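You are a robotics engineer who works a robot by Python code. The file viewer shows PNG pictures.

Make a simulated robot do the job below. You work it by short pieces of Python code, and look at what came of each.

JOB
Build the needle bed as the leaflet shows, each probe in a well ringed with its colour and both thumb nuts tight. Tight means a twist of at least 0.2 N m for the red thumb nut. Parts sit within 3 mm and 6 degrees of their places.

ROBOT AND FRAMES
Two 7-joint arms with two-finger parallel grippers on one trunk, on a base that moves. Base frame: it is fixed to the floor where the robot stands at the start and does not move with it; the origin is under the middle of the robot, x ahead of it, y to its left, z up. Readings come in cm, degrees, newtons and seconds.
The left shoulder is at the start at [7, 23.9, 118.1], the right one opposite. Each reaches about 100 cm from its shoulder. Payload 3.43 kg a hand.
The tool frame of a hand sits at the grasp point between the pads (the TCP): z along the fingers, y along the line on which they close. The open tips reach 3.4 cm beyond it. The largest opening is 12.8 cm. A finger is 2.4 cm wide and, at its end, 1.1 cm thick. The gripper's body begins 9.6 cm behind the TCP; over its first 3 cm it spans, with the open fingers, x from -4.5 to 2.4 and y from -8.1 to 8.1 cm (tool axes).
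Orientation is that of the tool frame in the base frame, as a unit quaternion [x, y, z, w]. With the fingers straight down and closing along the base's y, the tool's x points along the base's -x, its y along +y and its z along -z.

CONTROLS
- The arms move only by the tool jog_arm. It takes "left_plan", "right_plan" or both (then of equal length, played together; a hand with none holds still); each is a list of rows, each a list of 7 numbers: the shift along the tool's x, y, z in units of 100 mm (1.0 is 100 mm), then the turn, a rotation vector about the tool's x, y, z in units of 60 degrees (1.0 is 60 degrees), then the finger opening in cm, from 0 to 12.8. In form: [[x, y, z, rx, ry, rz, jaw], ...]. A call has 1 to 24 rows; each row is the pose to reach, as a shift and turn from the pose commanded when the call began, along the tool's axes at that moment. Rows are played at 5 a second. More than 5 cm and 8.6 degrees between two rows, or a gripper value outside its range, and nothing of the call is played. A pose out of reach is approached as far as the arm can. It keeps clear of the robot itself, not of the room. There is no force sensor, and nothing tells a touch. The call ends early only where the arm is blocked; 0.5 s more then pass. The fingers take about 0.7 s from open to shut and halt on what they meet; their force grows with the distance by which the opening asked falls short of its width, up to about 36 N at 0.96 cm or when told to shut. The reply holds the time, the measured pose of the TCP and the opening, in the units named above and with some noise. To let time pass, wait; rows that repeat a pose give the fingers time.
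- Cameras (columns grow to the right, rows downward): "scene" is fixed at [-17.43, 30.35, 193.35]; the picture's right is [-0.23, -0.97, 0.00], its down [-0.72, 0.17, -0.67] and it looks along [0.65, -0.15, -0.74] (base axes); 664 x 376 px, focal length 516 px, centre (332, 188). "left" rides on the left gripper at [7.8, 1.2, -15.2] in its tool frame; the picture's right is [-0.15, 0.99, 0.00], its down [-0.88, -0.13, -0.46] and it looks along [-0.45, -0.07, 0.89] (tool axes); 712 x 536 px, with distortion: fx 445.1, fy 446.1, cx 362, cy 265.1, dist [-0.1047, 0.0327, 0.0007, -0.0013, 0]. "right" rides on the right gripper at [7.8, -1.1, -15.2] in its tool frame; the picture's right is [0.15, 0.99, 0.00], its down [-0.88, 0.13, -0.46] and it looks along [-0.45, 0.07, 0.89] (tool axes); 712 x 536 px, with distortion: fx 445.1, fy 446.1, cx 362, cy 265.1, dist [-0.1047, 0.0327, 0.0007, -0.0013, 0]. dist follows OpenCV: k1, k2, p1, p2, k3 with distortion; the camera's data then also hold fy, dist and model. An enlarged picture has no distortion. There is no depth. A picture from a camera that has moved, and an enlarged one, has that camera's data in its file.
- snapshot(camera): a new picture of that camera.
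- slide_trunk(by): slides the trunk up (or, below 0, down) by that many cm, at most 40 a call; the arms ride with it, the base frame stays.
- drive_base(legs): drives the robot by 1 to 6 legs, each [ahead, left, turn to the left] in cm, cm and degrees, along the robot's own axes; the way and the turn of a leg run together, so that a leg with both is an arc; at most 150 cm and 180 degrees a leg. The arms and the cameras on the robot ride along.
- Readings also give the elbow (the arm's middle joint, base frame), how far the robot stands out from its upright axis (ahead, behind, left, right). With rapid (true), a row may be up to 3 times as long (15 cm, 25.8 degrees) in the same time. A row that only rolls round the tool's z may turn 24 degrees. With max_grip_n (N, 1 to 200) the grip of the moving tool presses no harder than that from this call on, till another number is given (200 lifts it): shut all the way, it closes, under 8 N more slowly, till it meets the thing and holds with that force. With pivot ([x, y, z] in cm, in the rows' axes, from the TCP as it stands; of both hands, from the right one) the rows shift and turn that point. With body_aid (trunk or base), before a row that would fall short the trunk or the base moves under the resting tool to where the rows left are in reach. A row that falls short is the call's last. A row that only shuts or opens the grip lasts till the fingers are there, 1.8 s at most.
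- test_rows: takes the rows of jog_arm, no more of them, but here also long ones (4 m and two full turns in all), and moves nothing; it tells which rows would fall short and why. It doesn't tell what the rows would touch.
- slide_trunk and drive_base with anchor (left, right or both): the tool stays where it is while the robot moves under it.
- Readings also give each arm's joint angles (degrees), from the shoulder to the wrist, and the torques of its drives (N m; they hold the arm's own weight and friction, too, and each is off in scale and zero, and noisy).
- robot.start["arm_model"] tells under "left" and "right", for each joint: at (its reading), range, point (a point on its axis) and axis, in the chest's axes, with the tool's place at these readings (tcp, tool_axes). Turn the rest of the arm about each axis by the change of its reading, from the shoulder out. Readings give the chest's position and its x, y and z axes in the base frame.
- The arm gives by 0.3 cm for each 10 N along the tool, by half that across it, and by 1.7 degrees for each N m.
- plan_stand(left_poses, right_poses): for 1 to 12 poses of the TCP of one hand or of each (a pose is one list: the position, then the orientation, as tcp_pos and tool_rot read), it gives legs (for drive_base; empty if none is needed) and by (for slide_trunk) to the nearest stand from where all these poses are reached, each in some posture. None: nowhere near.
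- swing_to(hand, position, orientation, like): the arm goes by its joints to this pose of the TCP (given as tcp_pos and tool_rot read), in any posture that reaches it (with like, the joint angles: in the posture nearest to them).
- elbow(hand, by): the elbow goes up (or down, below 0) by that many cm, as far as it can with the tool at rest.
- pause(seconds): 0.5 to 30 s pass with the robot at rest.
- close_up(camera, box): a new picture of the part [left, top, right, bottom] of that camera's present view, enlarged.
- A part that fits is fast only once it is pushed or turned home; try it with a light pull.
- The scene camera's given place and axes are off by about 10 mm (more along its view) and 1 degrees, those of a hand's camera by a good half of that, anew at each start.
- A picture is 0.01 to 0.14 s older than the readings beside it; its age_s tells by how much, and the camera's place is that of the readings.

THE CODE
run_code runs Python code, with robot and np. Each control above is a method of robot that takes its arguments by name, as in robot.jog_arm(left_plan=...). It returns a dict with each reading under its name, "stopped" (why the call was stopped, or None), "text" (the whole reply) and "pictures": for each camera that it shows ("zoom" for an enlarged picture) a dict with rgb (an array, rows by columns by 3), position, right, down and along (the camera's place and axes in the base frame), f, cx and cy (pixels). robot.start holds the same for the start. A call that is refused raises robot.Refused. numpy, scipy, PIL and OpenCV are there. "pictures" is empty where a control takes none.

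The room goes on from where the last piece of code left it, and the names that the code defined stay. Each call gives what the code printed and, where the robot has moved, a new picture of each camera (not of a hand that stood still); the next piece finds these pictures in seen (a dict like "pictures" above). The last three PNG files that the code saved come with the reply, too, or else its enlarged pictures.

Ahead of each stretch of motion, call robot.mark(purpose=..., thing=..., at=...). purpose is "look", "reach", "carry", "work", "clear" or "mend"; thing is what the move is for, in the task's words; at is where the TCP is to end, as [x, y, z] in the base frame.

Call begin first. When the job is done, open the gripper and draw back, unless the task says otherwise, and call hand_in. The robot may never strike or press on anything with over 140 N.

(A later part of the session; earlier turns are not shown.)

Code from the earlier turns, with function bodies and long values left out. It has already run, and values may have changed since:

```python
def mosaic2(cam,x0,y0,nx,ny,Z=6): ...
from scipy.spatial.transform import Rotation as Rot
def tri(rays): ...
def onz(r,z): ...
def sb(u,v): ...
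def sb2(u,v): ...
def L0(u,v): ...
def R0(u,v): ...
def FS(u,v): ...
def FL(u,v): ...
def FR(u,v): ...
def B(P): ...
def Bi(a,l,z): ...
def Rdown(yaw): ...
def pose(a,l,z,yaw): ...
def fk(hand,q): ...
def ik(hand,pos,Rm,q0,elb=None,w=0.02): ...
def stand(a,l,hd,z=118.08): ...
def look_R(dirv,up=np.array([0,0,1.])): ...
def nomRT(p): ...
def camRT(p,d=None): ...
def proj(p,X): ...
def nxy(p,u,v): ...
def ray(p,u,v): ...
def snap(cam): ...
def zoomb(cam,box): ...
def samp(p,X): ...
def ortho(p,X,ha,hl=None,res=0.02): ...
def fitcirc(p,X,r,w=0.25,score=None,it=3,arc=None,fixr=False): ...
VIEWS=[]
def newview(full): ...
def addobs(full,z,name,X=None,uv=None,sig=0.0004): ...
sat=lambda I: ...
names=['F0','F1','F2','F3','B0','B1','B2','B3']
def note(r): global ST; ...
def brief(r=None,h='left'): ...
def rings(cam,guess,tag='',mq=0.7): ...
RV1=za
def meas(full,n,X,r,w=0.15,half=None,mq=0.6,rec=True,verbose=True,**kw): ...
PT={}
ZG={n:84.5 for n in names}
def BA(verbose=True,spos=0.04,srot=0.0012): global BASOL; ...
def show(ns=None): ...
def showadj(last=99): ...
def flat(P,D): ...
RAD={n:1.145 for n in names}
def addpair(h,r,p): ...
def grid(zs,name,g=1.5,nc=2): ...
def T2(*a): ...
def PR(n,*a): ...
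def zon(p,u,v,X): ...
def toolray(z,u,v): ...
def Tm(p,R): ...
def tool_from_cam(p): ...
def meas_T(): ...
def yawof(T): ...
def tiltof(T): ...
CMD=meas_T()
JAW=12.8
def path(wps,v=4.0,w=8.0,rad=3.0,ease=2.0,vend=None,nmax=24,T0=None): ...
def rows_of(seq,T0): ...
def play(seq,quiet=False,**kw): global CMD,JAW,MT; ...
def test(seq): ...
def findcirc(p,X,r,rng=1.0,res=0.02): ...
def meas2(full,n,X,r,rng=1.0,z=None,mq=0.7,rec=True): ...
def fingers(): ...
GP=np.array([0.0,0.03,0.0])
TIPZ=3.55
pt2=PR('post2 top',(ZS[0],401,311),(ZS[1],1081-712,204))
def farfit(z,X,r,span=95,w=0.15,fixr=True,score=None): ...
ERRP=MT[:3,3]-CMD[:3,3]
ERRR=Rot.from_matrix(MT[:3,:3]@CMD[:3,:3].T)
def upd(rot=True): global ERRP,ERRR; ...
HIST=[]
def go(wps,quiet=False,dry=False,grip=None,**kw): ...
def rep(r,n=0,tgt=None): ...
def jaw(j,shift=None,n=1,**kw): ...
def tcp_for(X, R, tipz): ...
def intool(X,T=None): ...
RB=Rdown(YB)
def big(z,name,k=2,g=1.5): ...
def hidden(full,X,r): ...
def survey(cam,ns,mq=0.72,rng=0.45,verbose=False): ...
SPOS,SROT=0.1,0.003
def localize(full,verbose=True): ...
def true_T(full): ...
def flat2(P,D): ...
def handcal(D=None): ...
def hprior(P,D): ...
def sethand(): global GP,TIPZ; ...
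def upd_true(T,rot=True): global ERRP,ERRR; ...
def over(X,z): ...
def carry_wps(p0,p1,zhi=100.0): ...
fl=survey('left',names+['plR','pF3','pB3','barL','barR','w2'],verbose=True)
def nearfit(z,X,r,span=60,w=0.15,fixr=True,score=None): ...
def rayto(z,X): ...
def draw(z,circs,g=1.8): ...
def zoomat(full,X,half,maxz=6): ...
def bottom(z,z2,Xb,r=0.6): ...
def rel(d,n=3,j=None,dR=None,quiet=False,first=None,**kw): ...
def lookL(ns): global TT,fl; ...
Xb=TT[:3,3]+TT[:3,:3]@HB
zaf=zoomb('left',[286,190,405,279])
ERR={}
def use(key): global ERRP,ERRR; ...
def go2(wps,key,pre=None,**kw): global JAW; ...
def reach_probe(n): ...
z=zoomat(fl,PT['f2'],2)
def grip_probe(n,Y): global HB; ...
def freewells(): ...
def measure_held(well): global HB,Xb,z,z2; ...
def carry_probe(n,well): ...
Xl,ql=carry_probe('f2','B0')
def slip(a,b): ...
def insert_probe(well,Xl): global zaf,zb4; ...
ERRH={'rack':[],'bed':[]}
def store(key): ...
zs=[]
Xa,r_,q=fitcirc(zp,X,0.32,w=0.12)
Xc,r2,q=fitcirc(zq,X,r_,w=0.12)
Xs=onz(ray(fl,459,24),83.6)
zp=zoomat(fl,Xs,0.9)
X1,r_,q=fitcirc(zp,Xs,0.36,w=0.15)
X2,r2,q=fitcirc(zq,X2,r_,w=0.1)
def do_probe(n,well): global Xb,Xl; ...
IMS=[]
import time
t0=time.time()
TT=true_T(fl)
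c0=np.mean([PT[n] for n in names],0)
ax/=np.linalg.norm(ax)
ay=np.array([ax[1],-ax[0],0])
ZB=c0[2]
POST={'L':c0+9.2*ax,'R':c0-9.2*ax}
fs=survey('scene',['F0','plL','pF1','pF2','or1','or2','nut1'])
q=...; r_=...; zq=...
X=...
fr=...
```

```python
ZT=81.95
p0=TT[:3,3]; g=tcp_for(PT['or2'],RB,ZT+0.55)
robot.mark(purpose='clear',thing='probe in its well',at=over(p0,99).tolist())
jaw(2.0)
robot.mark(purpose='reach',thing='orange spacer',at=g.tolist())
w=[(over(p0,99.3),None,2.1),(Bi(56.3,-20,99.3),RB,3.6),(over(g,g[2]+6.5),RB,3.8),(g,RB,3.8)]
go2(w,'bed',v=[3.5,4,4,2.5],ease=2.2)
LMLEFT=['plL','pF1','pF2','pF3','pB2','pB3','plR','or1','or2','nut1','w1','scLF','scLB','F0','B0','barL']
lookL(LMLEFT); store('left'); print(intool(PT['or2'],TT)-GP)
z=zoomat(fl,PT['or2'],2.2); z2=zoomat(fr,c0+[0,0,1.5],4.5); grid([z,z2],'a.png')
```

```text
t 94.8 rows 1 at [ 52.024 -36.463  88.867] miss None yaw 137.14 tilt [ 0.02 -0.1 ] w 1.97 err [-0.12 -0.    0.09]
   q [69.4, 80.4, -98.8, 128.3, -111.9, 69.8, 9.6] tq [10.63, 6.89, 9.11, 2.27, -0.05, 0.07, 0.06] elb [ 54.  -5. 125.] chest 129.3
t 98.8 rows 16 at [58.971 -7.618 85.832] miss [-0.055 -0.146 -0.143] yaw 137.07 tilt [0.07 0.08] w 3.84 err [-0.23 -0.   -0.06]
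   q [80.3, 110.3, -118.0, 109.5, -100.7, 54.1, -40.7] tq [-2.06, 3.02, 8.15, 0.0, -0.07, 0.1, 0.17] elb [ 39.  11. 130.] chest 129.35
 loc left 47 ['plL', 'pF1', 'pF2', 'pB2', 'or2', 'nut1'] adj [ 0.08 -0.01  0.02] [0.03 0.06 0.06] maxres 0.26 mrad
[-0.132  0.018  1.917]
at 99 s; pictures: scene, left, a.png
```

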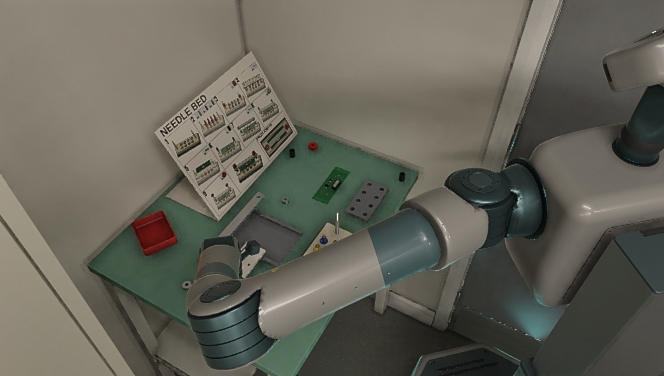

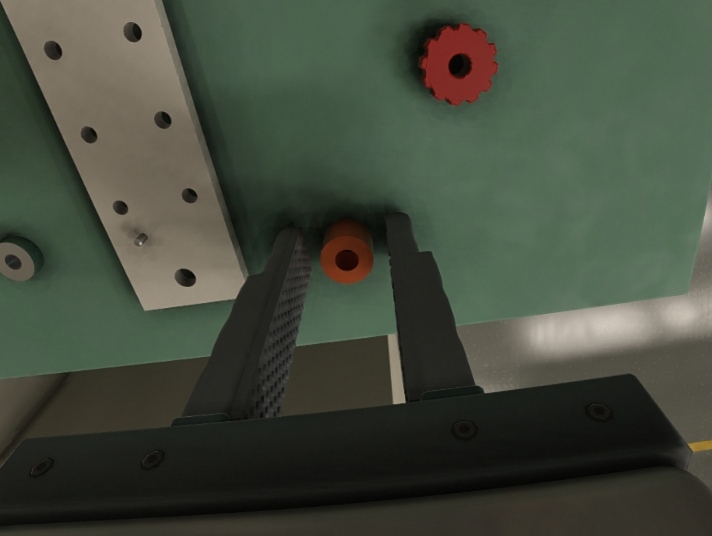

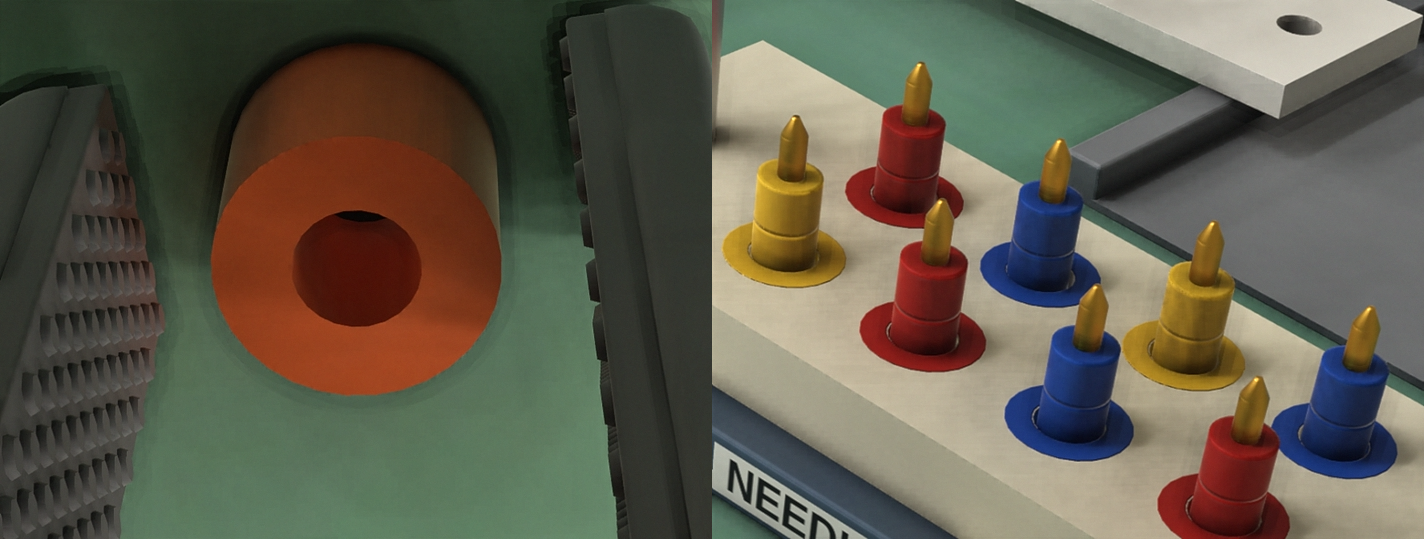

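```python
ZPT=ZB+8.66
# more plate landmarks from this view
u=(PT['plL']-PT['plR']); u/=np.linalg.norm(u); pc=(PT['plL']+PT['plR'])/2; vv=np.cross(u,[0,0,1.]); vv/=np.linalg.norm(vv); print('v',B(vv))
for n,(s,t) in {'pF0':(5.1,-1.7),'pB0':(5.1,1.7),'pB1':(1.7,1.7)}.items():
    X=pc+s*u+t*vv; PT[n]=X; RAD[n]=0.355; ZG[n]=X[2]; meas2(fl,n,X,0.355,rng=0.3)
PINV=zoomat(fl,pc+6.7*u+1.1*vv,1.5)
def held_ring(ztop,rhole,hgt,verbose=True):
    """measure the held ring part's top hole in the left picture; returns its bottom centre in the tool frame"""
    X=TT[:3,3]+TT[:3,:3]@(GP+[0,0,ztop]); zz=zoomat(fl,X,2.0)
    X1=findcirc(zz,X,rhole,0.4); X2,r_,q=fitcirc(zz,X1,rhole,w=0.1)
    Y=intool(X2,TT); print(' held top in tool',Y-GP,'r',round(r_,3),'q',round(q,2)); return Y+[0,0,hgt],zz
ztop=intool(PT['or2'],TT)[2]
jaw(1.8)
HB=GP+[-0.132,0,ztop+2.0]
tgt=over(POST['L'],ZPT+0.6)-RB.apply(HB)
robot.mark(purpose='carry',thing='orange spacer onto the left post',at=(tgt-[0,0,9.25]).tolist())
p0=TT[:3,3]
w=[(over(p0,p0[2]+7),None,None),(Bi(53.5,-17.5,tgt[2]+2.2),RB,None),(over(tgt,tgt[2]+2.0),RB,None),(tgt,RB,None)]
go2(w,'bed',v=[3,4,3,1.5],ease=2.2,rad=[3,3,1.5])
LMBED=names+['scLF','scLB','scRF','scRB','plR','pF3','pB3','pF2','pB2','barL','barR','nut1']
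LMLEFT.remove('or2')
lookL(LMBED); HB,z=held_ring(ztop,0.535,2.0); Xb=TT[:3,3]+TT[:3,:3]@HB; print('off',B(Xb-over(POST['L'],ZPT)),tiltof(TT))
z2=zoomat(fr,Xb,2.2)
cs=[(Xb,1.2,(0,255,0)),(over(POST['L'],ZPT),0.29,(255,0,255))]
grid([draw(z,cs),draw(z2,cs),PINV],'a.png',g=1)
```

```text
v [ 1.     0.003 -0.   ]
left 47 pF0 [ 65.554 -11.252  83.034] d [-0.002  0.004] r 0.356 q 1.0 True
left 47 pB0 [ 68.959 -11.245  83.034] d [0.002 0.002] r 0.356 q 1.0 True
left 47 pB1 [ 68.97  -14.643  83.209] d [0.003 0.   ] r 0.358 q 1.0 True
t 99.4 rows 1 at [59.212 -7.613 85.937] miss None yaw 137.18 tilt [-0.1   0.21] w 2.24 err [0.01 0.   0.04]
   q [80.3, 110.1, -118.0, 109.2, -100.5, 54.1, -40.8] tq [-1.97, 3.19, 8.96, 0.25, -0.06, 0.21, 0.0] elb [ 39.  10. 130.] chest 129.35
t 102.1 rows 11 at [ 50.649 -22.644  98.101] miss [ 0.219 -0.203 -0.021] yaw 137.19 tilt [-0.09  0.17] w 2.23 err [ 0.04 -0.06  0.06]
   q [80.1, 106.7, -97.4, 137.8, -100.9, 76.8, -10.4] tq [-0.22, 3.29, 8.26, 1.29, -0.16, 0.07, 0.14] elb [ 41.   9. 130.] chest 128.87
 loc left 48 ['F0', 'F1', 'B0', 'B1', 'B2', 'scLF', 'scLB', 'plR', 'pF3', 'pB3', 'pF2', 'pB2', 'barL'] adj [ 0.02  0.03 -0.03] [ 0.02 -0.09 -0.02] maxres 0.44 mrad
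 held top in tool [-0.227 -0.015  1.917] r 0.538 q 0.96
off [ 0.282 -0.081  0.543] [-0.012  0.115]
at 102 s; pictures: scene, left, a.png
```

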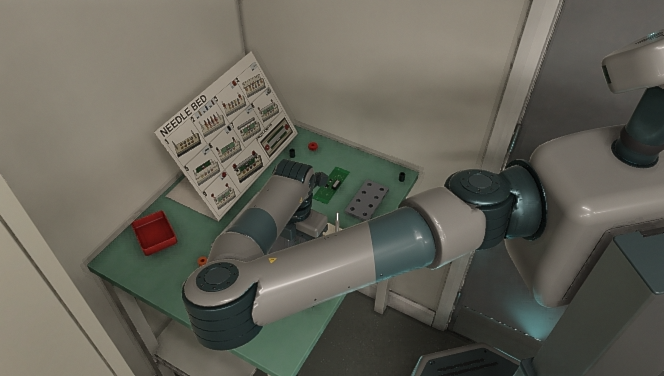

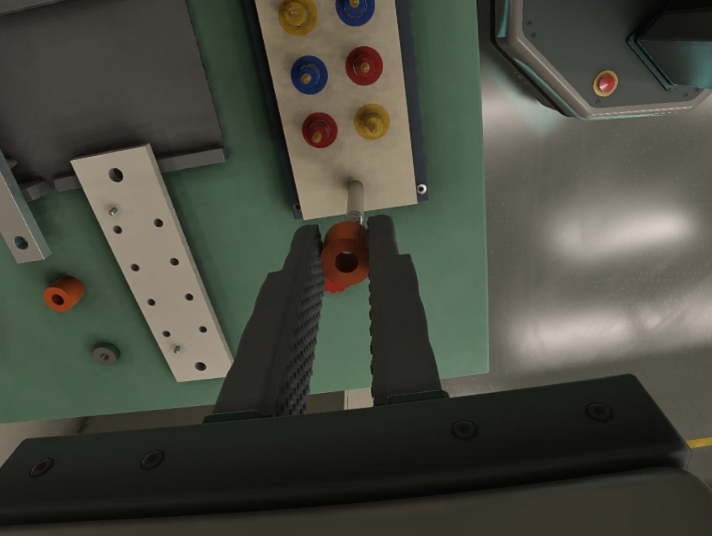

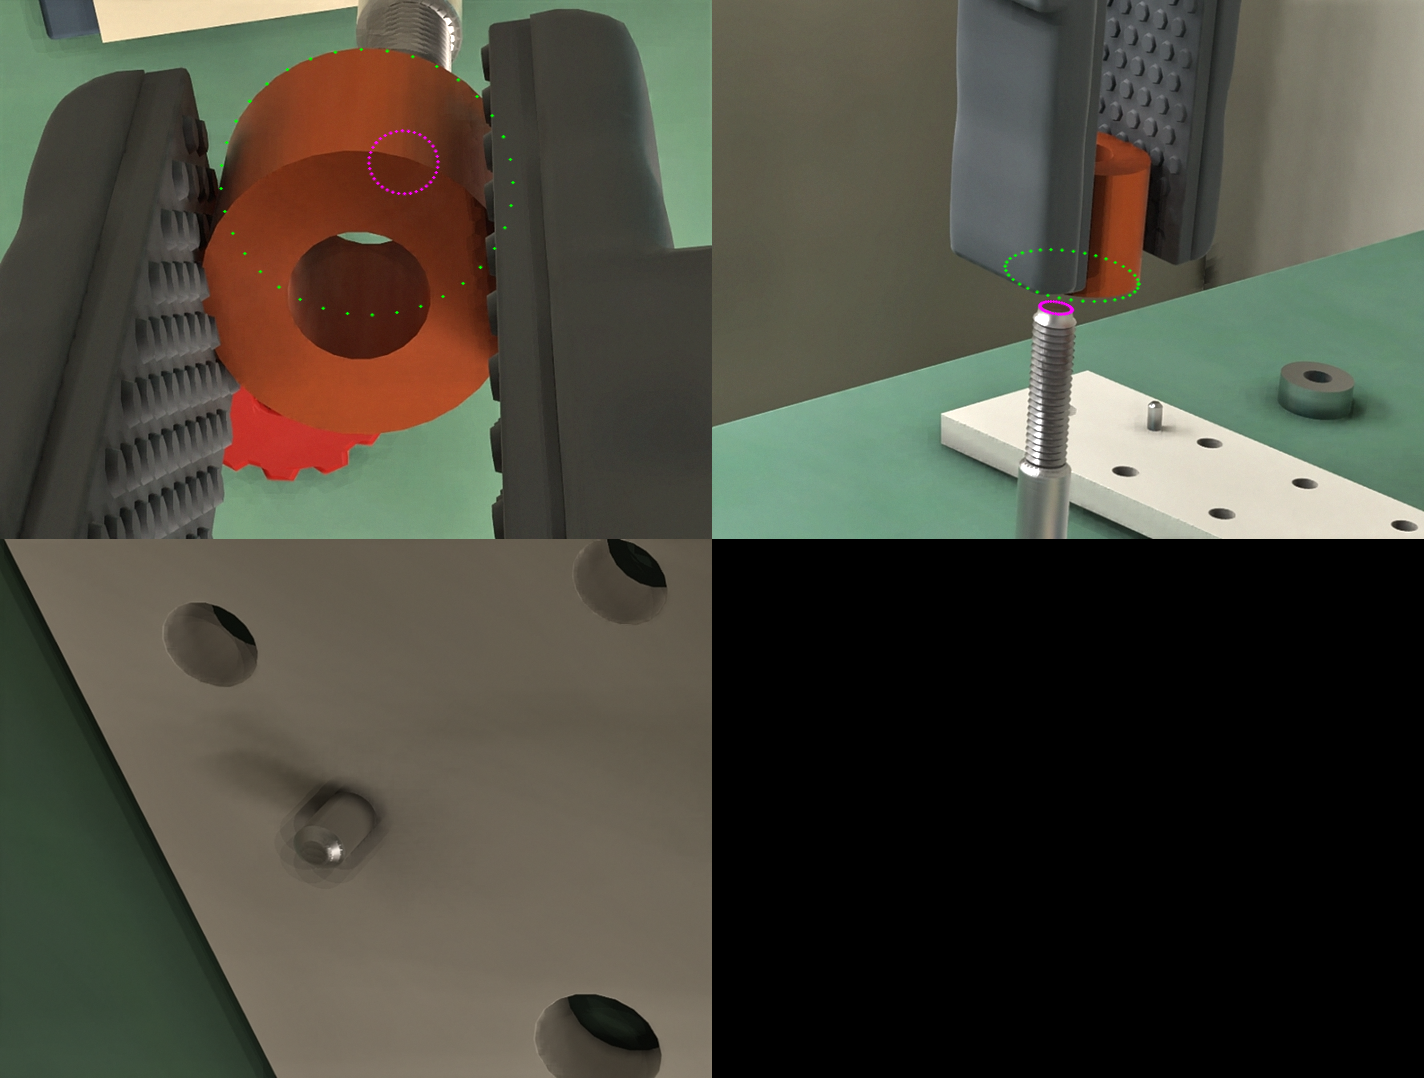

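```python
def steps(lst,j=None,quiet=False,**kw):
    """rows from cumulative world shifts [(dxyz),...] or (dxyz, rotvec)"""
    seq=[]
    for e in lst:
        T=CMD.copy()
        if isinstance(e,tuple):
            T[:3,3]+=e[0]; T[:3,:3]=Rot.from_rotvec(e[1]).as_matrix()@T[:3,:3]
        else: T[:3,3]+=e
        seq.append((T,JAW if j is None else j))
    r=play(seq,quiet=True,**kw)
    if not quiet: rep(r,len(seq))
    return r
def down(lat,dzs,**kw):
    return steps([np.array([lat[0],lat[1],-dz]) for dz in dzs],**kw)
HB=HB+[0.02,0,-0.05]; Xb=TT[:3,3]+TT[:3,:3]@HB
lat=POST['L']-Xb; h=Xb[2]-ZPT
down(lat,[0.1,0.7*h,h+0.4,h+1.5,h+2.4])
lookL(LMBED); Xb=TT[:3,3]+TT[:3,:3]@HB; print('off',B(Xb-over(POST['L'],ZPT)),tiltof(TT))
_,z=held_ring(ztop,0.535,2.0); z2=zoomat(fr,Xb,2.2); cs=[(Xb,1.2,(0,255,0)),(over(POST['L'],ZPT),0.29,(255,0,255))]
grid([draw(z,cs),draw(z2,cs)],'a.png',g=1)
```

```text
t 103.6 rows 5 at [ 50.315 -22.318  95.096] miss None yaw 137.13 tilt [0.03 0.04] w 2.23 err [-0.01  0.17  0.04]
   q [77.5, 105.7, -101.5, 137.1, -105.5, 71.9, -9.1] tq [0.79, 4.48, 8.13, 1.32, -0.08, 0.23, 0.12] elb [ 42.   8. 130.] chest 128.87
 loc left 49 ['F0', 'F1', 'B0', 'B1', 'scLF', 'scLB', 'plR', 'pF3', 'pB3', 'pF2', 'pB2'] adj [ 0.02 -0.03 -0.  ] [-0.03 -0.01 -0.  ] maxres 0.39 mrad
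off [-0.085  0.162 -2.383] [0.007 0.011]
 held top in tool [-0.239 -0.009  1.917] r 0.528 q 0.82
at 104 s; pictures: scene, left, a.png
```

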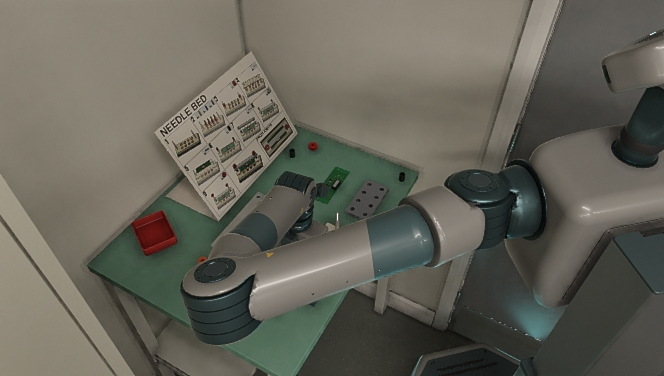

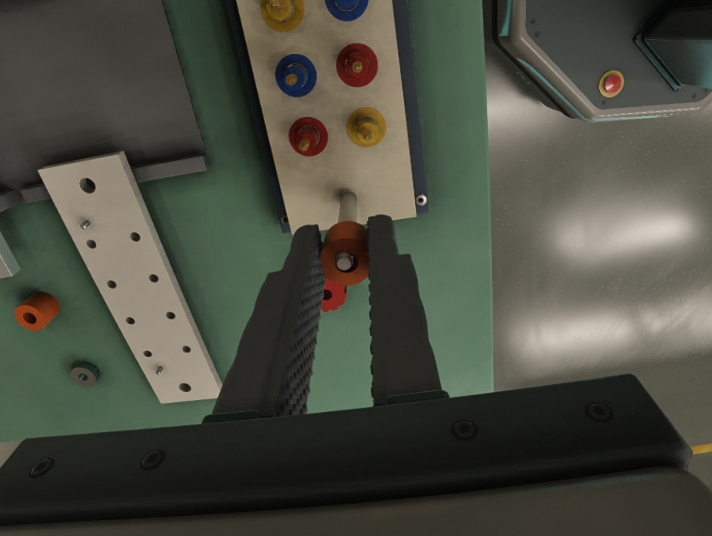

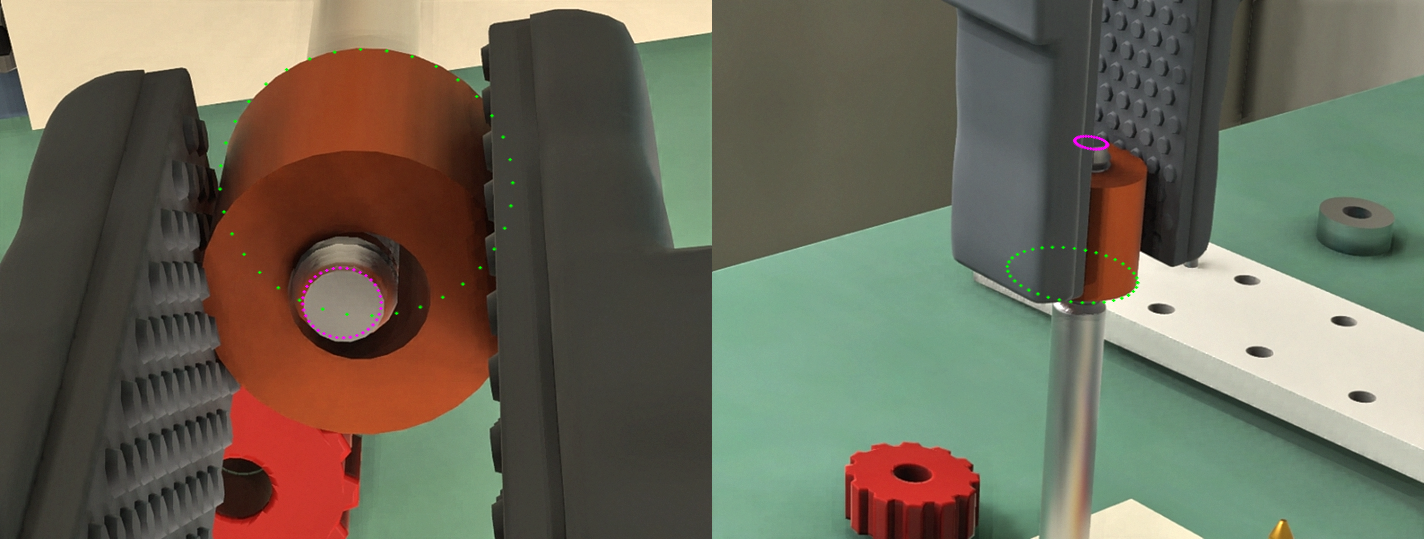

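```python
def state(post,ztop,rh,hgt):
    global Xb,z
    lookL(LMBED); Xb=TT[:3,3]+TT[:3,:3]@HB; o=B(Xb-over(POST[post],ZB)); print(' off/height over bed',o,'tilt',tiltof(TT).round(2))
    X=TT[:3,3]+TT[:3,:3]@(HB-[0,0,hgt]); z=zoomat(fl,X,2.0); return o
def outer_check(r,hgt):
    X=TT[:3,3]+TT[:3,:3]@(HB-[0,0,hgt]); X2,_,q=nearfit(z,X,r,span=50,w=0.25); d=intool(X2,TT)-intool(X,TT); print(' top rim moved in grip',d.round(2),'q',round(q,2)); return d
lat=(POST['L']-Xb)*0.85
down(lat,[0.1,0.5,1.0,1.5])
o=state('L',ztop,0.535,2.0); d=outer_check(1.2,2.0)
if o[2]<5.1 and abs(d[0])<0.08:
    lat=-Bi(o[0],o[1],0)*0.5; h=o[2]-0.03
    down(lat,[0.15*h,0.45*h,0.75*h,0.93*h,h])
    o=state('L',ztop,0.535,2.0); d=outer_check(1.2,2.0)
z2=zoomat(fr,Xb+[0,0,1],2.5); grid([z,z2],'a.png')
```

```text
t 104.9 rows 4 at [ 50.407 -22.698  93.636] miss None yaw 137.16 tilt [0.02 0.11] w 2.23 err [ 0.01 -0.07  0.08]
   q [76.3, 104.4, -103.3, 136.4, -107.9, 69.6, -7.8] tq [0.25, 4.24, 7.19, 2.28, 0.32, 0.14, 0.14] elb [ 43.   8. 130.] chest 128.87
 loc left 50 ['F0', 'F1', 'B0', 'B1', 'scLF', 'plR', 'pF3', 'pB3', 'pF2', 'pB2', 'nut1'] adj [-0.05  0.16 -0.05] [ 0.09 -0.02 -0.05] maxres 0.51 mrad
 off/height over bed [-0.019  0.     4.782] tilt [0.1  0.15]
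 top rim moved in grip [ 0.01  0.   -0.  ] q 0.82
t 106.3 rows 5 at [ 50.372 -22.44   88.907] miss None yaw 137.25 tilt [ 0.21 -0.05] w 2.22 err [-0.03  0.18  0.11]
   q [72.5, 100.9, -108.8, 133.3, -114.5, 62.3, -4.6] tq [0.4, 5.95, 5.7, 2.98, 0.71, 0.38, 0.18] elb [ 45.   6. 130.] chest 128.87
 loc left 51 ['F0', 'F1', 'B0', 'B1', 'scLF', 'plR', 'pF3', 'pB3', 'pF2', 'pB2'] adj [-0.03 -0.05 -0.01] [ 0.06 -0.03 -0.1 ] maxres 0.24 mrad
 off/height over bed [-0.026  0.023  0.092] tilt [ 0.27 -0.04]
 top rim moved in grip [-0.    0.01 -0.  ] q 0.97
at 106 s; pictures: scene, left, a.png
```

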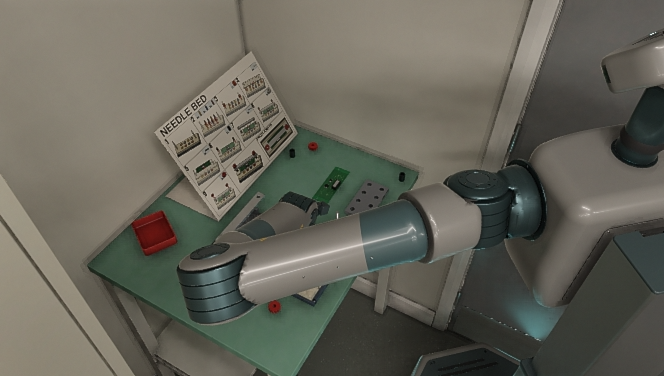

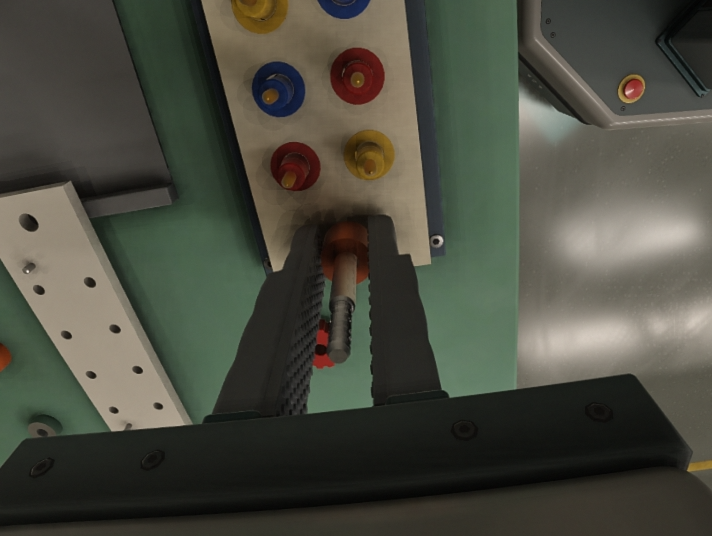

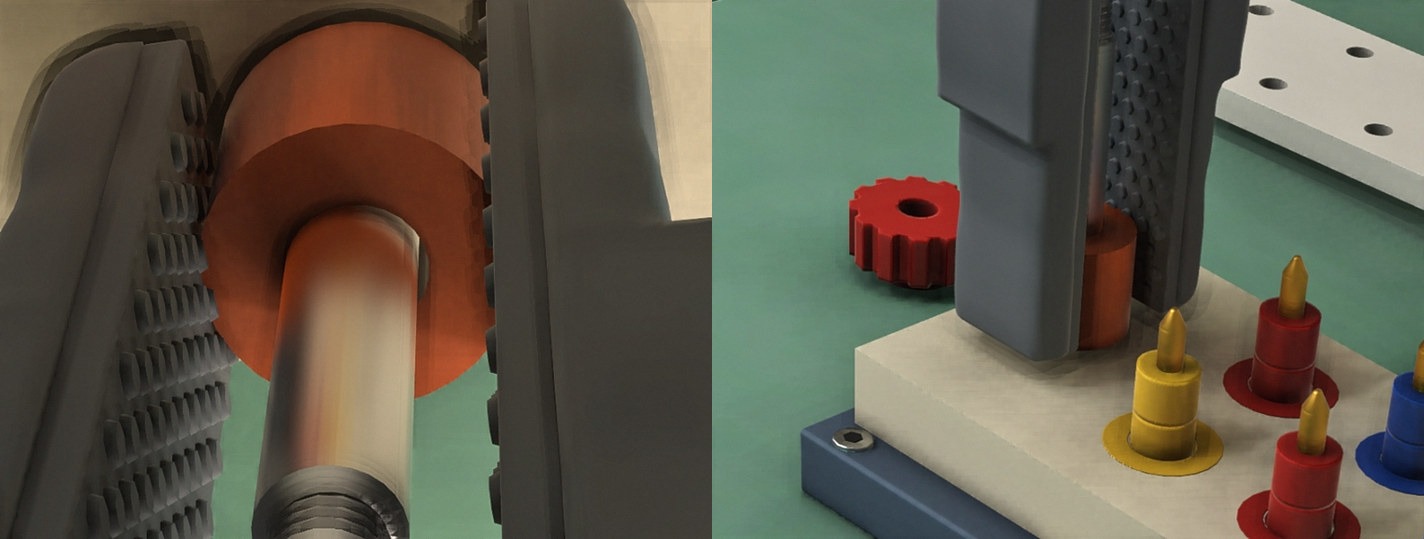

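```python
store('bed')
p0=TT[:3,3]; g=tcp_for(PT['or1'],RB,ZT+0.55)
robot.mark(purpose='clear',thing='orange spacer on the left post',at=over(p0,99).tolist())
jaw(3.6)
robot.mark(purpose='reach',thing='second orange spacer',at=g.tolist())
w=[(over(p0,100.3),None,3.8),(over(g,g[2]+7.5),RB,3.8),(g,RB,3.8)]
go2(w,'left',v=[3.5,4.3,2.5],ease=2.2,rad=[2.5,3.5])
lookL(LMLEFT+['pF0','pB0','pB1','barR']); store('left'); Y=intool(PT['or1'],TT)-GP; print(Y)
z=zoomat(fl,PT['or1'],2.2); z2=zoomat(fr,POST['L']+[0,0,1.5],3); grid([z,z2],'a.png')
```

```text
t 106.9 rows 1 at [ 50.178 -22.615  88.916] miss None yaw 137.23 tilt [0.06 0.04] w 3.63 err [-0.23  0.01  0.12]
   q [72.4, 100.8, -108.9, 133.4, -114.6, 62.2, -4.4] tq [1.5, 5.84, 8.48, 1.95, -0.04, 0.12, 0.21] elb [ 45.   6. 130.] chest 128.87
t 110.5 rows 15 at [ 76.742 -16.368  86.185] miss [0.257 0.089 0.21 ] yaw 137.61 tilt [-0.16 -0.09] w 3.81 err [0.1  0.1  0.17]
   q [68.5, 87.0, -99.2, 78.7, -84.6, 59.7, -51.8] tq [8.43, 9.71, 8.61, -1.5, -0.11, 0.18, 0.15] elb [ 52.  -1. 127.] chest 129.26
 loc left 52 ['plL', 'pF1', 'pF2', 'pF3', 'pB2', 'pB3', 'or1', 'w1', 'pF0', 'pB0', 'pB1'] adj [-0.01 -0.06  0.05] [ 0.15 -0.03  0.05] maxres 1.69 mrad
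[0.053 0.273 2.3  ]
at 110 s; pictures: scene, left, a.png
```

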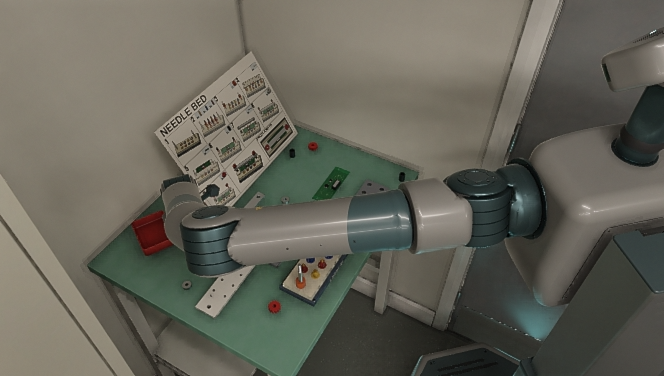

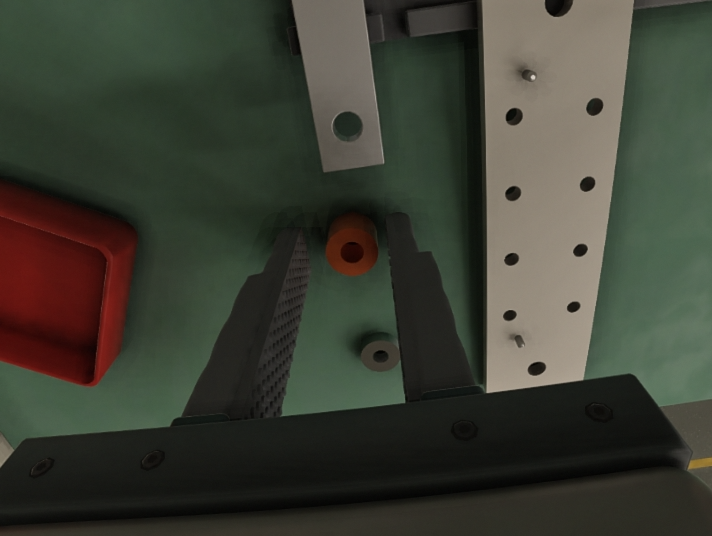

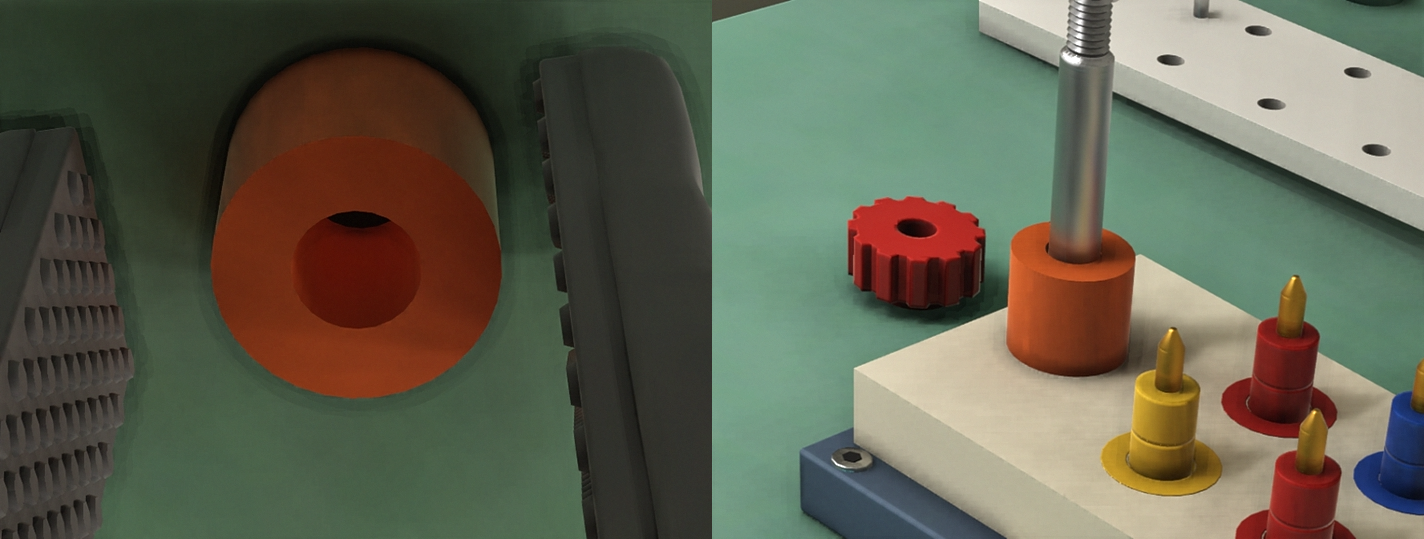

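```python
PINV2=(zoomat(fl,pc-6.7*u+1.1*vv,1.5),zoomat(fl,pc+6.7*u+1.1*vv,1.5)); meas2(fl,'barL',PT['barL'],0.54,rng=0.3)
def close_on(Y,jclose,jmid,dz=0.0,**kw):
    T1=CMD.copy(); T1[:3,3]+=TT[:3,:3]@np.array([Y[0],Y[1],dz])
    if np.linalg.norm([Y[0],Y[1],dz])<0.08: r=jaw(jclose,**kw)
    else: r=play([(T1,jmid),(T1,jclose)],quiet=True,**kw); rep(r,2)
    return r
close_on(Y,1.8,3.2,dz=0.2)
LMLEFT.remove('or1'); LMLEFT+=['pF0','pB0','pB1']
lookL(LMLEFT); ztop=intool(PT['or1'],TT)[2]; HB,z=held_ring(ztop,0.535,2.0)
tgt=over(POST['R'],ZPT+0.6)-RB.apply(HB)
robot.mark(purpose='carry',thing='orange spacer onto the right post',at=(tgt-[0,0,9.25]).tolist())
p0=TT[:3,3]
w=[(over(p0,p0[2]+7.5),None,None),(Bi(55,-36.5,tgt[2]+2.2),RB,None),(over(tgt,tgt[2]+2.0),RB,None),(tgt,RB,None)]
go2(w,'bed',v=[3,4.3,3,1.5],ease=2.2,rad=[3,3,1.5])
lookL(LMBED+['w2']); HB,z=held_ring(ztop,0.535,2.0); Xb=TT[:3,3]+TT[:3,:3]@HB; o=B(Xb-over(POST['R'],ZPT)); print('off',o,tiltof(TT))
z2=zoomat(fr,Xb,2.2)
cs=[(Xb,1.2,(0,255,0)),(over(POST['R'],ZPT),0.29,(255,0,255))]
grid([draw(z,cs),draw(z2,cs),*PINV2],'a.png',g=1)
```

```text
left 52 barL [ 75.727 -22.215  85.32 ] d [-0.021  0.015] r 0.573 q 0.72 True
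t 111.1 rows 2 at [ 76.512 -16.538  86.036] miss None yaw 137.76 tilt [-0.11 -0.16] w 2.18 err [ 0.14 -0.02  0.22]
   q [68.3, 87.2, -99.3, 79.3, -84.9, 59.4, -51.3] tq [7.27, 9.73, 8.78, -0.77, 0.01, 0.19, 0.19] elb [ 51.  -1. 127.] chest 129.26
 loc left 53 ['plL', 'pF1', 'pF2', 'pF3', 'pB2', 'pB3', 'barL', 'pF0', 'pB0', 'pB1'] adj [-0.03  0.04  0.  ] [ 0.02  0.15 -0.11] maxres 0.42 mrad
 held top in tool [0.005 0.003 2.111] r 0.538 q 0.99
t 114.6 rows 15 at [ 50.494 -40.603  98.479] miss [0.022 0.101 0.163] yaw 137.2 tilt [-0.15 -0.06] w 2.18 err [-0.12  0.26  0.25]
   q [84.2, 77.5, -96.8, 133.7, -99.6, 81.9, 14.5] tq [11.02, 0.86, 8.8, 0.96, -0.26, 0.03, 0.04] elb [ 55.  -8. 127.] chest 128.88
 loc left 54 ['B0', 'B1', 'B2', 'scRF', 'scRB', 'plR', 'pB3', 'barL', 'barR', 'w2'] adj [-0.02 -0.06 -0.14] [ 0.01 -0.05  0.12] maxres 0.65 mrad
 held top in tool [0.013 0.003 2.111] r 0.537 q 0.96
off [-0.012  0.02   0.616] [-0.104 -0.086]
at 115 s; pictures: scene, left, a.png
```

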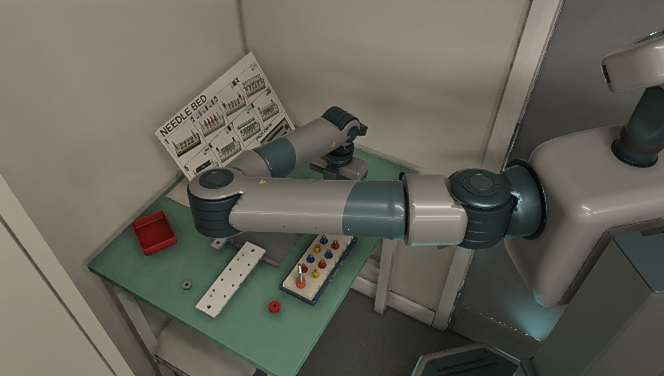

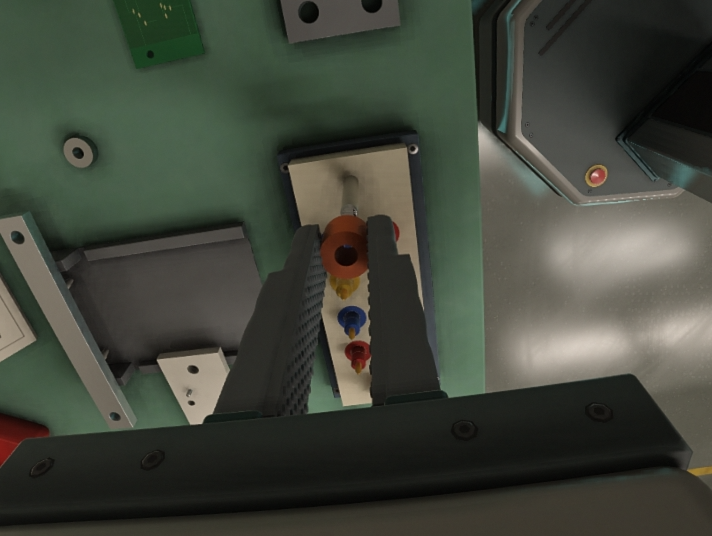

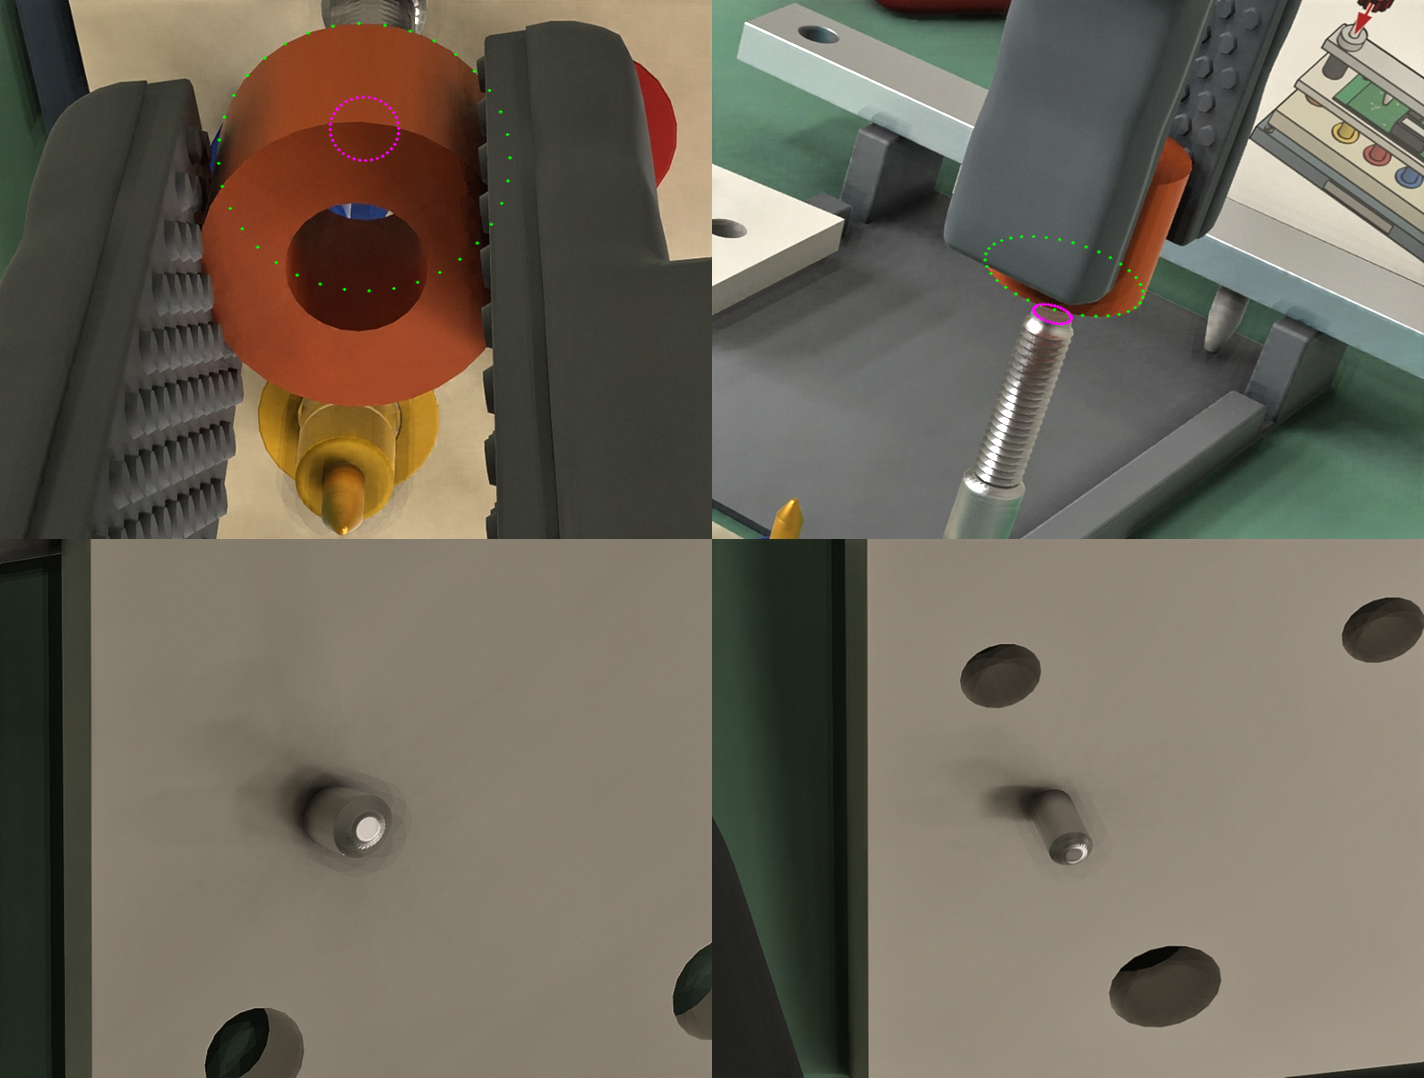

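```python
LMBED=LMBED+['w2']
lat=POST['R']-Xb; h=Xb[2]-ZPT
down(lat,[0.3*h,h+0.2,h+1.4,h+2.4])
o=state('R',ztop,0.535,2.0); d=outer_check(1.2,2.0)
assert o[2]<6.6 and abs(d[0])<0.08
down(-Bi(o[0],o[1],0)*0.85,[0.1,0.5,1.0,1.6])
o=state('R',ztop,0.535,2.0); d=outer_check(1.2,2.0)
if o[2]<5.1 and abs(d[0])<0.08:
    lat=-Bi(o[0],o[1],0)*0.5; h=o[2]-0.02
    down(lat,[0.15*h,0.45*h,0.75*h,0.93*h,h])
    o=state('R',ztop,0.535,2.0); d=outer_check(1.2,2.0)
z2=zoomat(fr,Xb+[0,0,1],2.5); grid([z,z2],'a.png')
```

```text
t 115.9 rows 4 at [ 50.463 -40.892  95.273] miss None yaw 137.29 tilt [-0.22  0.12] w 2.18 err [-0.17 -0.01  0.06]
   q [80.5, 76.3, -98.3, 132.1, -103.5, 78.8, 14.8] tq [12.63, 1.11, 9.54, 1.1, -0.62, -0.47, 0.01] elb [ 56.  -8. 126.] chest 128.88
 loc left 55 ['B1', 'B2', 'scRF', 'scRB', 'plR', 'w2'] adj [ 0.07  0.05 -0.05] [ 0.01 -0.07  0.02] maxres 0.14 mrad
 off/height over bed [ 0.065 -0.15   6.159] tilt [-0.17  0.08]
 top rim moved in grip [0. 0. 0.] q 0.91
t 117.2 rows 4 at [ 50.382 -40.705  93.64 ] miss None yaw 137.29 tilt [-0.   -0.07] w 2.18 err [-0.19  0.05  0.03]
   q [78.5, 76.1, -99.0, 131.7, -105.8, 76.9, 15.1] tq [11.99, 2.74, 9.16, 1.55, -0.18, 0.15, 0.22] elb [ 55.  -8. 126.] chest 128.88
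 loc left 56 ['B0', 'B1', 'B2', 'scRF', 'scRB', 'plR', 'w2'] adj [ 0.09  0.01 -0.03] [-0.05  0.   -0.01] maxres 0.21 mrad
 off/height over bed [-0.015 -0.02   4.549] tilt [-0.04 -0.11]
 top rim moved in grip [-0.  0. -0.] q 0.88
t 118.6 rows 5 at [ 50.526 -40.658  89.177] miss None yaw 137.21 tilt [-0.1  -0.08] w 2.18 err [-0.06  0.08  0.09]
   q [73.3, 74.5, -100.8, 128.9, -111.1, 72.3, 15.7] tq [10.92, 5.19, 7.19, 1.47, -0.18, 0.44, 0.17] elb [ 56.  -9. 124.] chest 128.88
 loc left 57 ['B2', 'scRF', 'scRB'] adj [-0.03  0.03 -0.01] [-0.05 -0.05  0.07] maxres 0.2 mrad
 off/height over bed [0.007 0.038 0.107] tilt [-0.11 -0.15]
 top rim moved in grip [-0. -0. -0.] q 1.0
at 119 s; pictures: scene, left, a.png
```

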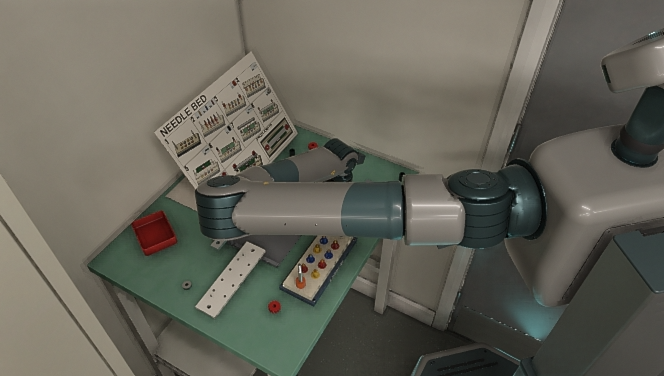

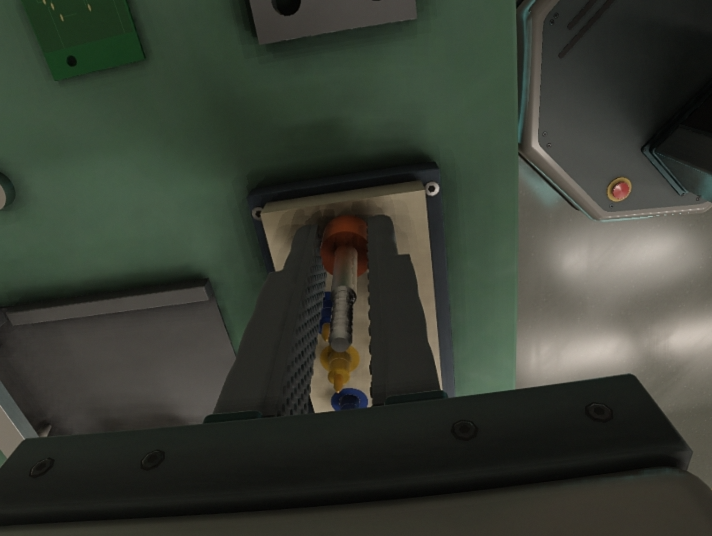

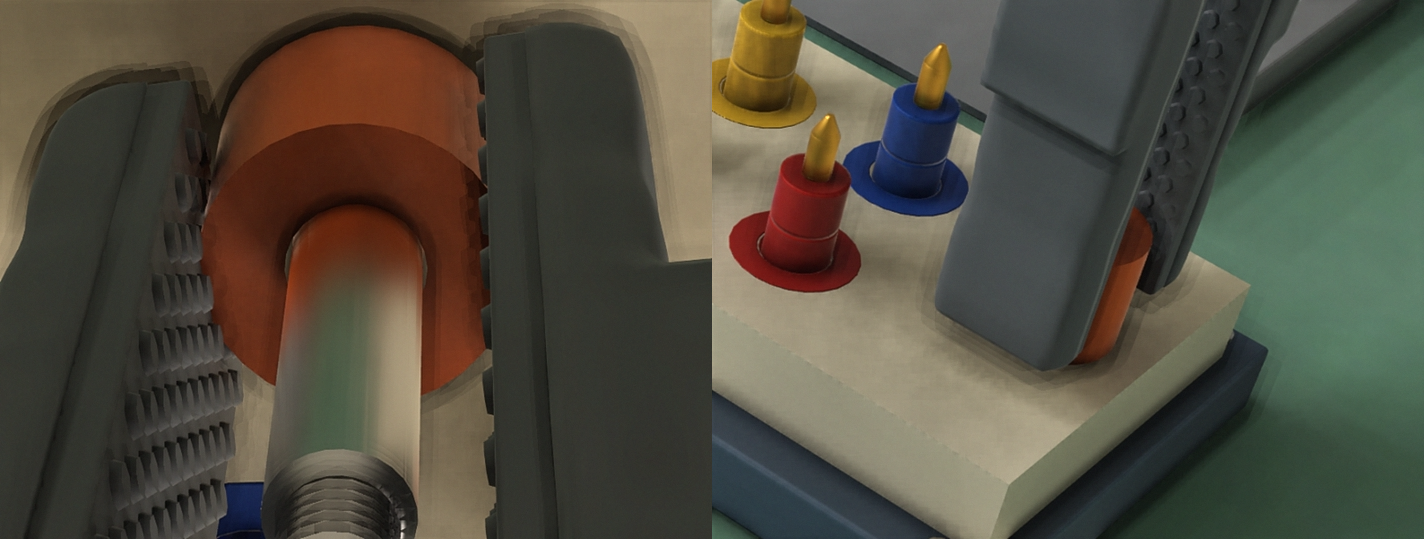

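```python
store('bed')
BA(spos=SPOS,srot=SROT,verbose=False); sethand(); fr['adj']=VIEWS[fr['vid']]['adj']; fl['adj']=VIEWS[fl['vid']]['adj']; TT=true_T(fl)
def bedframe():
    global c0,ax,ay,ZB,POST,ZPT
    c0=np.mean([PT[n] for n in names],0); ax=np.mean([PT[r+'0']-PT[r+'3'] for r in 'FB'],0); ax[2]=0; ax/=np.linalg.norm(ax); ay=np.array([ax[1],-ax[0],0])
    ZB=c0[2]; POST={'L':c0+9.2*ax,'R':c0-9.2*ax}; ZPT=ZB+8.66; print('bed',B(c0),np.degrees(np.arctan2(ax[1],ax[0])))
bedframe()
# part frames: X along the part toward the left, Y toward the robot's front... (right-handed with Z up)
PLM={'plL':(9.2,0,0),'plR':(-9.2,0,0)}
for i in range(4):
    PLM[f'pF{i}']=(5.1-3.4*i,1.7,0); PLM[f'pB{i}']=(5.1-3.4*i,-1.7,0)
def kabsch(M,W):
    M=np.array(M,float);W=np.array(W,float); R,_=Rot.align_vectors(W-W.mean(0),M-M.mean(0)); T=Tm(W.mean(0)-R.apply(M.mean(0)),R)
    return T,np.abs(M@T[:3,:3].T+T[:3,3]-W).max()
TP,e=kabsch([PLM[n] for n in PLM],[PT[n] for n in PLM]); print(B(TP[:3,3]),B(TP[:3,0]),B(TP[:3,2]),e)
BEDT=Tm(c0,np.array([ax,-ay,[0,0,1]]).T)
def apply(T,p): return np.asarray(p,float)@T[:3,:3].T+T[:3,3]
def onplane(r_,T,h=0):
    o,d=r_; n=T[:3,2]; s=((T[:3,3]+h*n-o)@n)/(d@n); return np.linalg.inv(T)[:3,:3]@(o+s*d)+np.linalg.inv(T)[:3,3]
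for p in PINV2: p['adj']=VIEWS[52]['adj']
PINV['adj']=VIEWS[47]['adj']
print('edge',onplane(ray(PINV2[0],91,300),TP),onplane(ray(PINV2[1],156,300),TP))
X,e=T2((PINV,315,850-539),(PINV2[1],1074-712,854-539)); pinL=apply(np.linalg.inv(TP),X); print('pinL top',pinL,e)
print('pinR top',onplane(ray(PINV2[0],369,829-539),TP,pinL[2]))
FLIP=Rot.from_matrix(np.diag([-1.,1,-1]))   # tool axes in a part's frame
RP=Rot.from_matrix(TP[:3,:3])*FLIP; print(yawof(Tm([0,0,0],RP)),tiltof(Tm([0,0,0],RP)))
g=apply(TP,[0,0,-1.0])-RP.apply(GP+[0,0,TIPZ]); print(B(g))
p0=TT[:3,3]
robot.mark(purpose='clear',thing='orange spacer on the right post',at=over(p0,99).tolist())
jaw(3.6)
robot.mark(purpose='reach',thing='white guide plate',at=g.tolist())
w=[(over(p0,100.3),None,3.8),(g+RP.apply([0,0,-8]),RP,7.0),(g,RP,7.0)]
go2(w,'left',v=[3.5,4.3,2.5],ease=2.2,rad=[2.5,3.5])
lookL(list(PLM)+['w1','barL','nut1']); store('left'); D=np.linalg.inv(TT)@TP; print(D[:3,3]-GP,np.degrees((Rot.from_matrix(D[:3,:3])*FLIP).as_rotvec()))
z2=zoomat(fr,TP[:3,3],5); z3=zoomat(fr,POST['R']+[0,0,1],2.5); grid([z2,z3],'a.png')
```

```text
hand [-0.022 -0.003  3.473  0.092]
bed [ 50.443 -31.49   84.958] 137.4234261873464
[ 67.269 -16.344  83.299] [-0.002  0.999 -0.052] [-0.     0.052  0.999] 0.008349679331622895
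edge [-6.81  -2.905  0.   ] [ 6.857 -2.903  0.   ]
pinL top [ 6.697 -1.203  0.686] [0.007 0.007]
pinR top [-6.706 -1.19   0.686]
137.43883547953357 [ 0.003 -2.974]
[ 67.267 -16.238  85.77 ]
t 119.1 rows 1 at [ 50.473 -40.555  89.212] miss None yaw 137.38 tilt [-0.18 -0.18] w 3.57 err [-0.11  0.19  0.13]
   q [73.3, 74.5, -100.8, 128.8, -111.1, 72.2, 15.6] tq [12.6, 4.6, 9.36, 2.17, -0.04, 0.16, 0.18] elb [ 56.  -9. 124.] chest 128.88
t 122.8 rows 16 at [ 67.271 -16.015  85.708] miss [ 0.004  0.223 -0.062] yaw 137.49 tilt [-0.15 -3.18] w 6.98 err [-0.02  0.26  0.04]
   q [72.7, 96.9, -107.3, 98.8, -91.0, 53.3, -41.1] tq [4.2, 7.01, 9.45, 0.21, -0.13, 0.04, 0.17] elb [ 47.   4. 128.] chest 128.86
 loc left 58 ['plL', 'plR', 'pF0', 'pB0', 'pF1', 'pB1', 'pF2', 'pB2', 'pF3', 'pB3', 'barL', 'nut1'] adj [-0.01 -0.03 -0.01] [ 0.   -0.04  0.02] maxres 0.62 mrad
[ 0.181 -0.01   2.408] [ 0.124 -0.229  0.071]
at 123 s; pictures: scene, left, a.png
```

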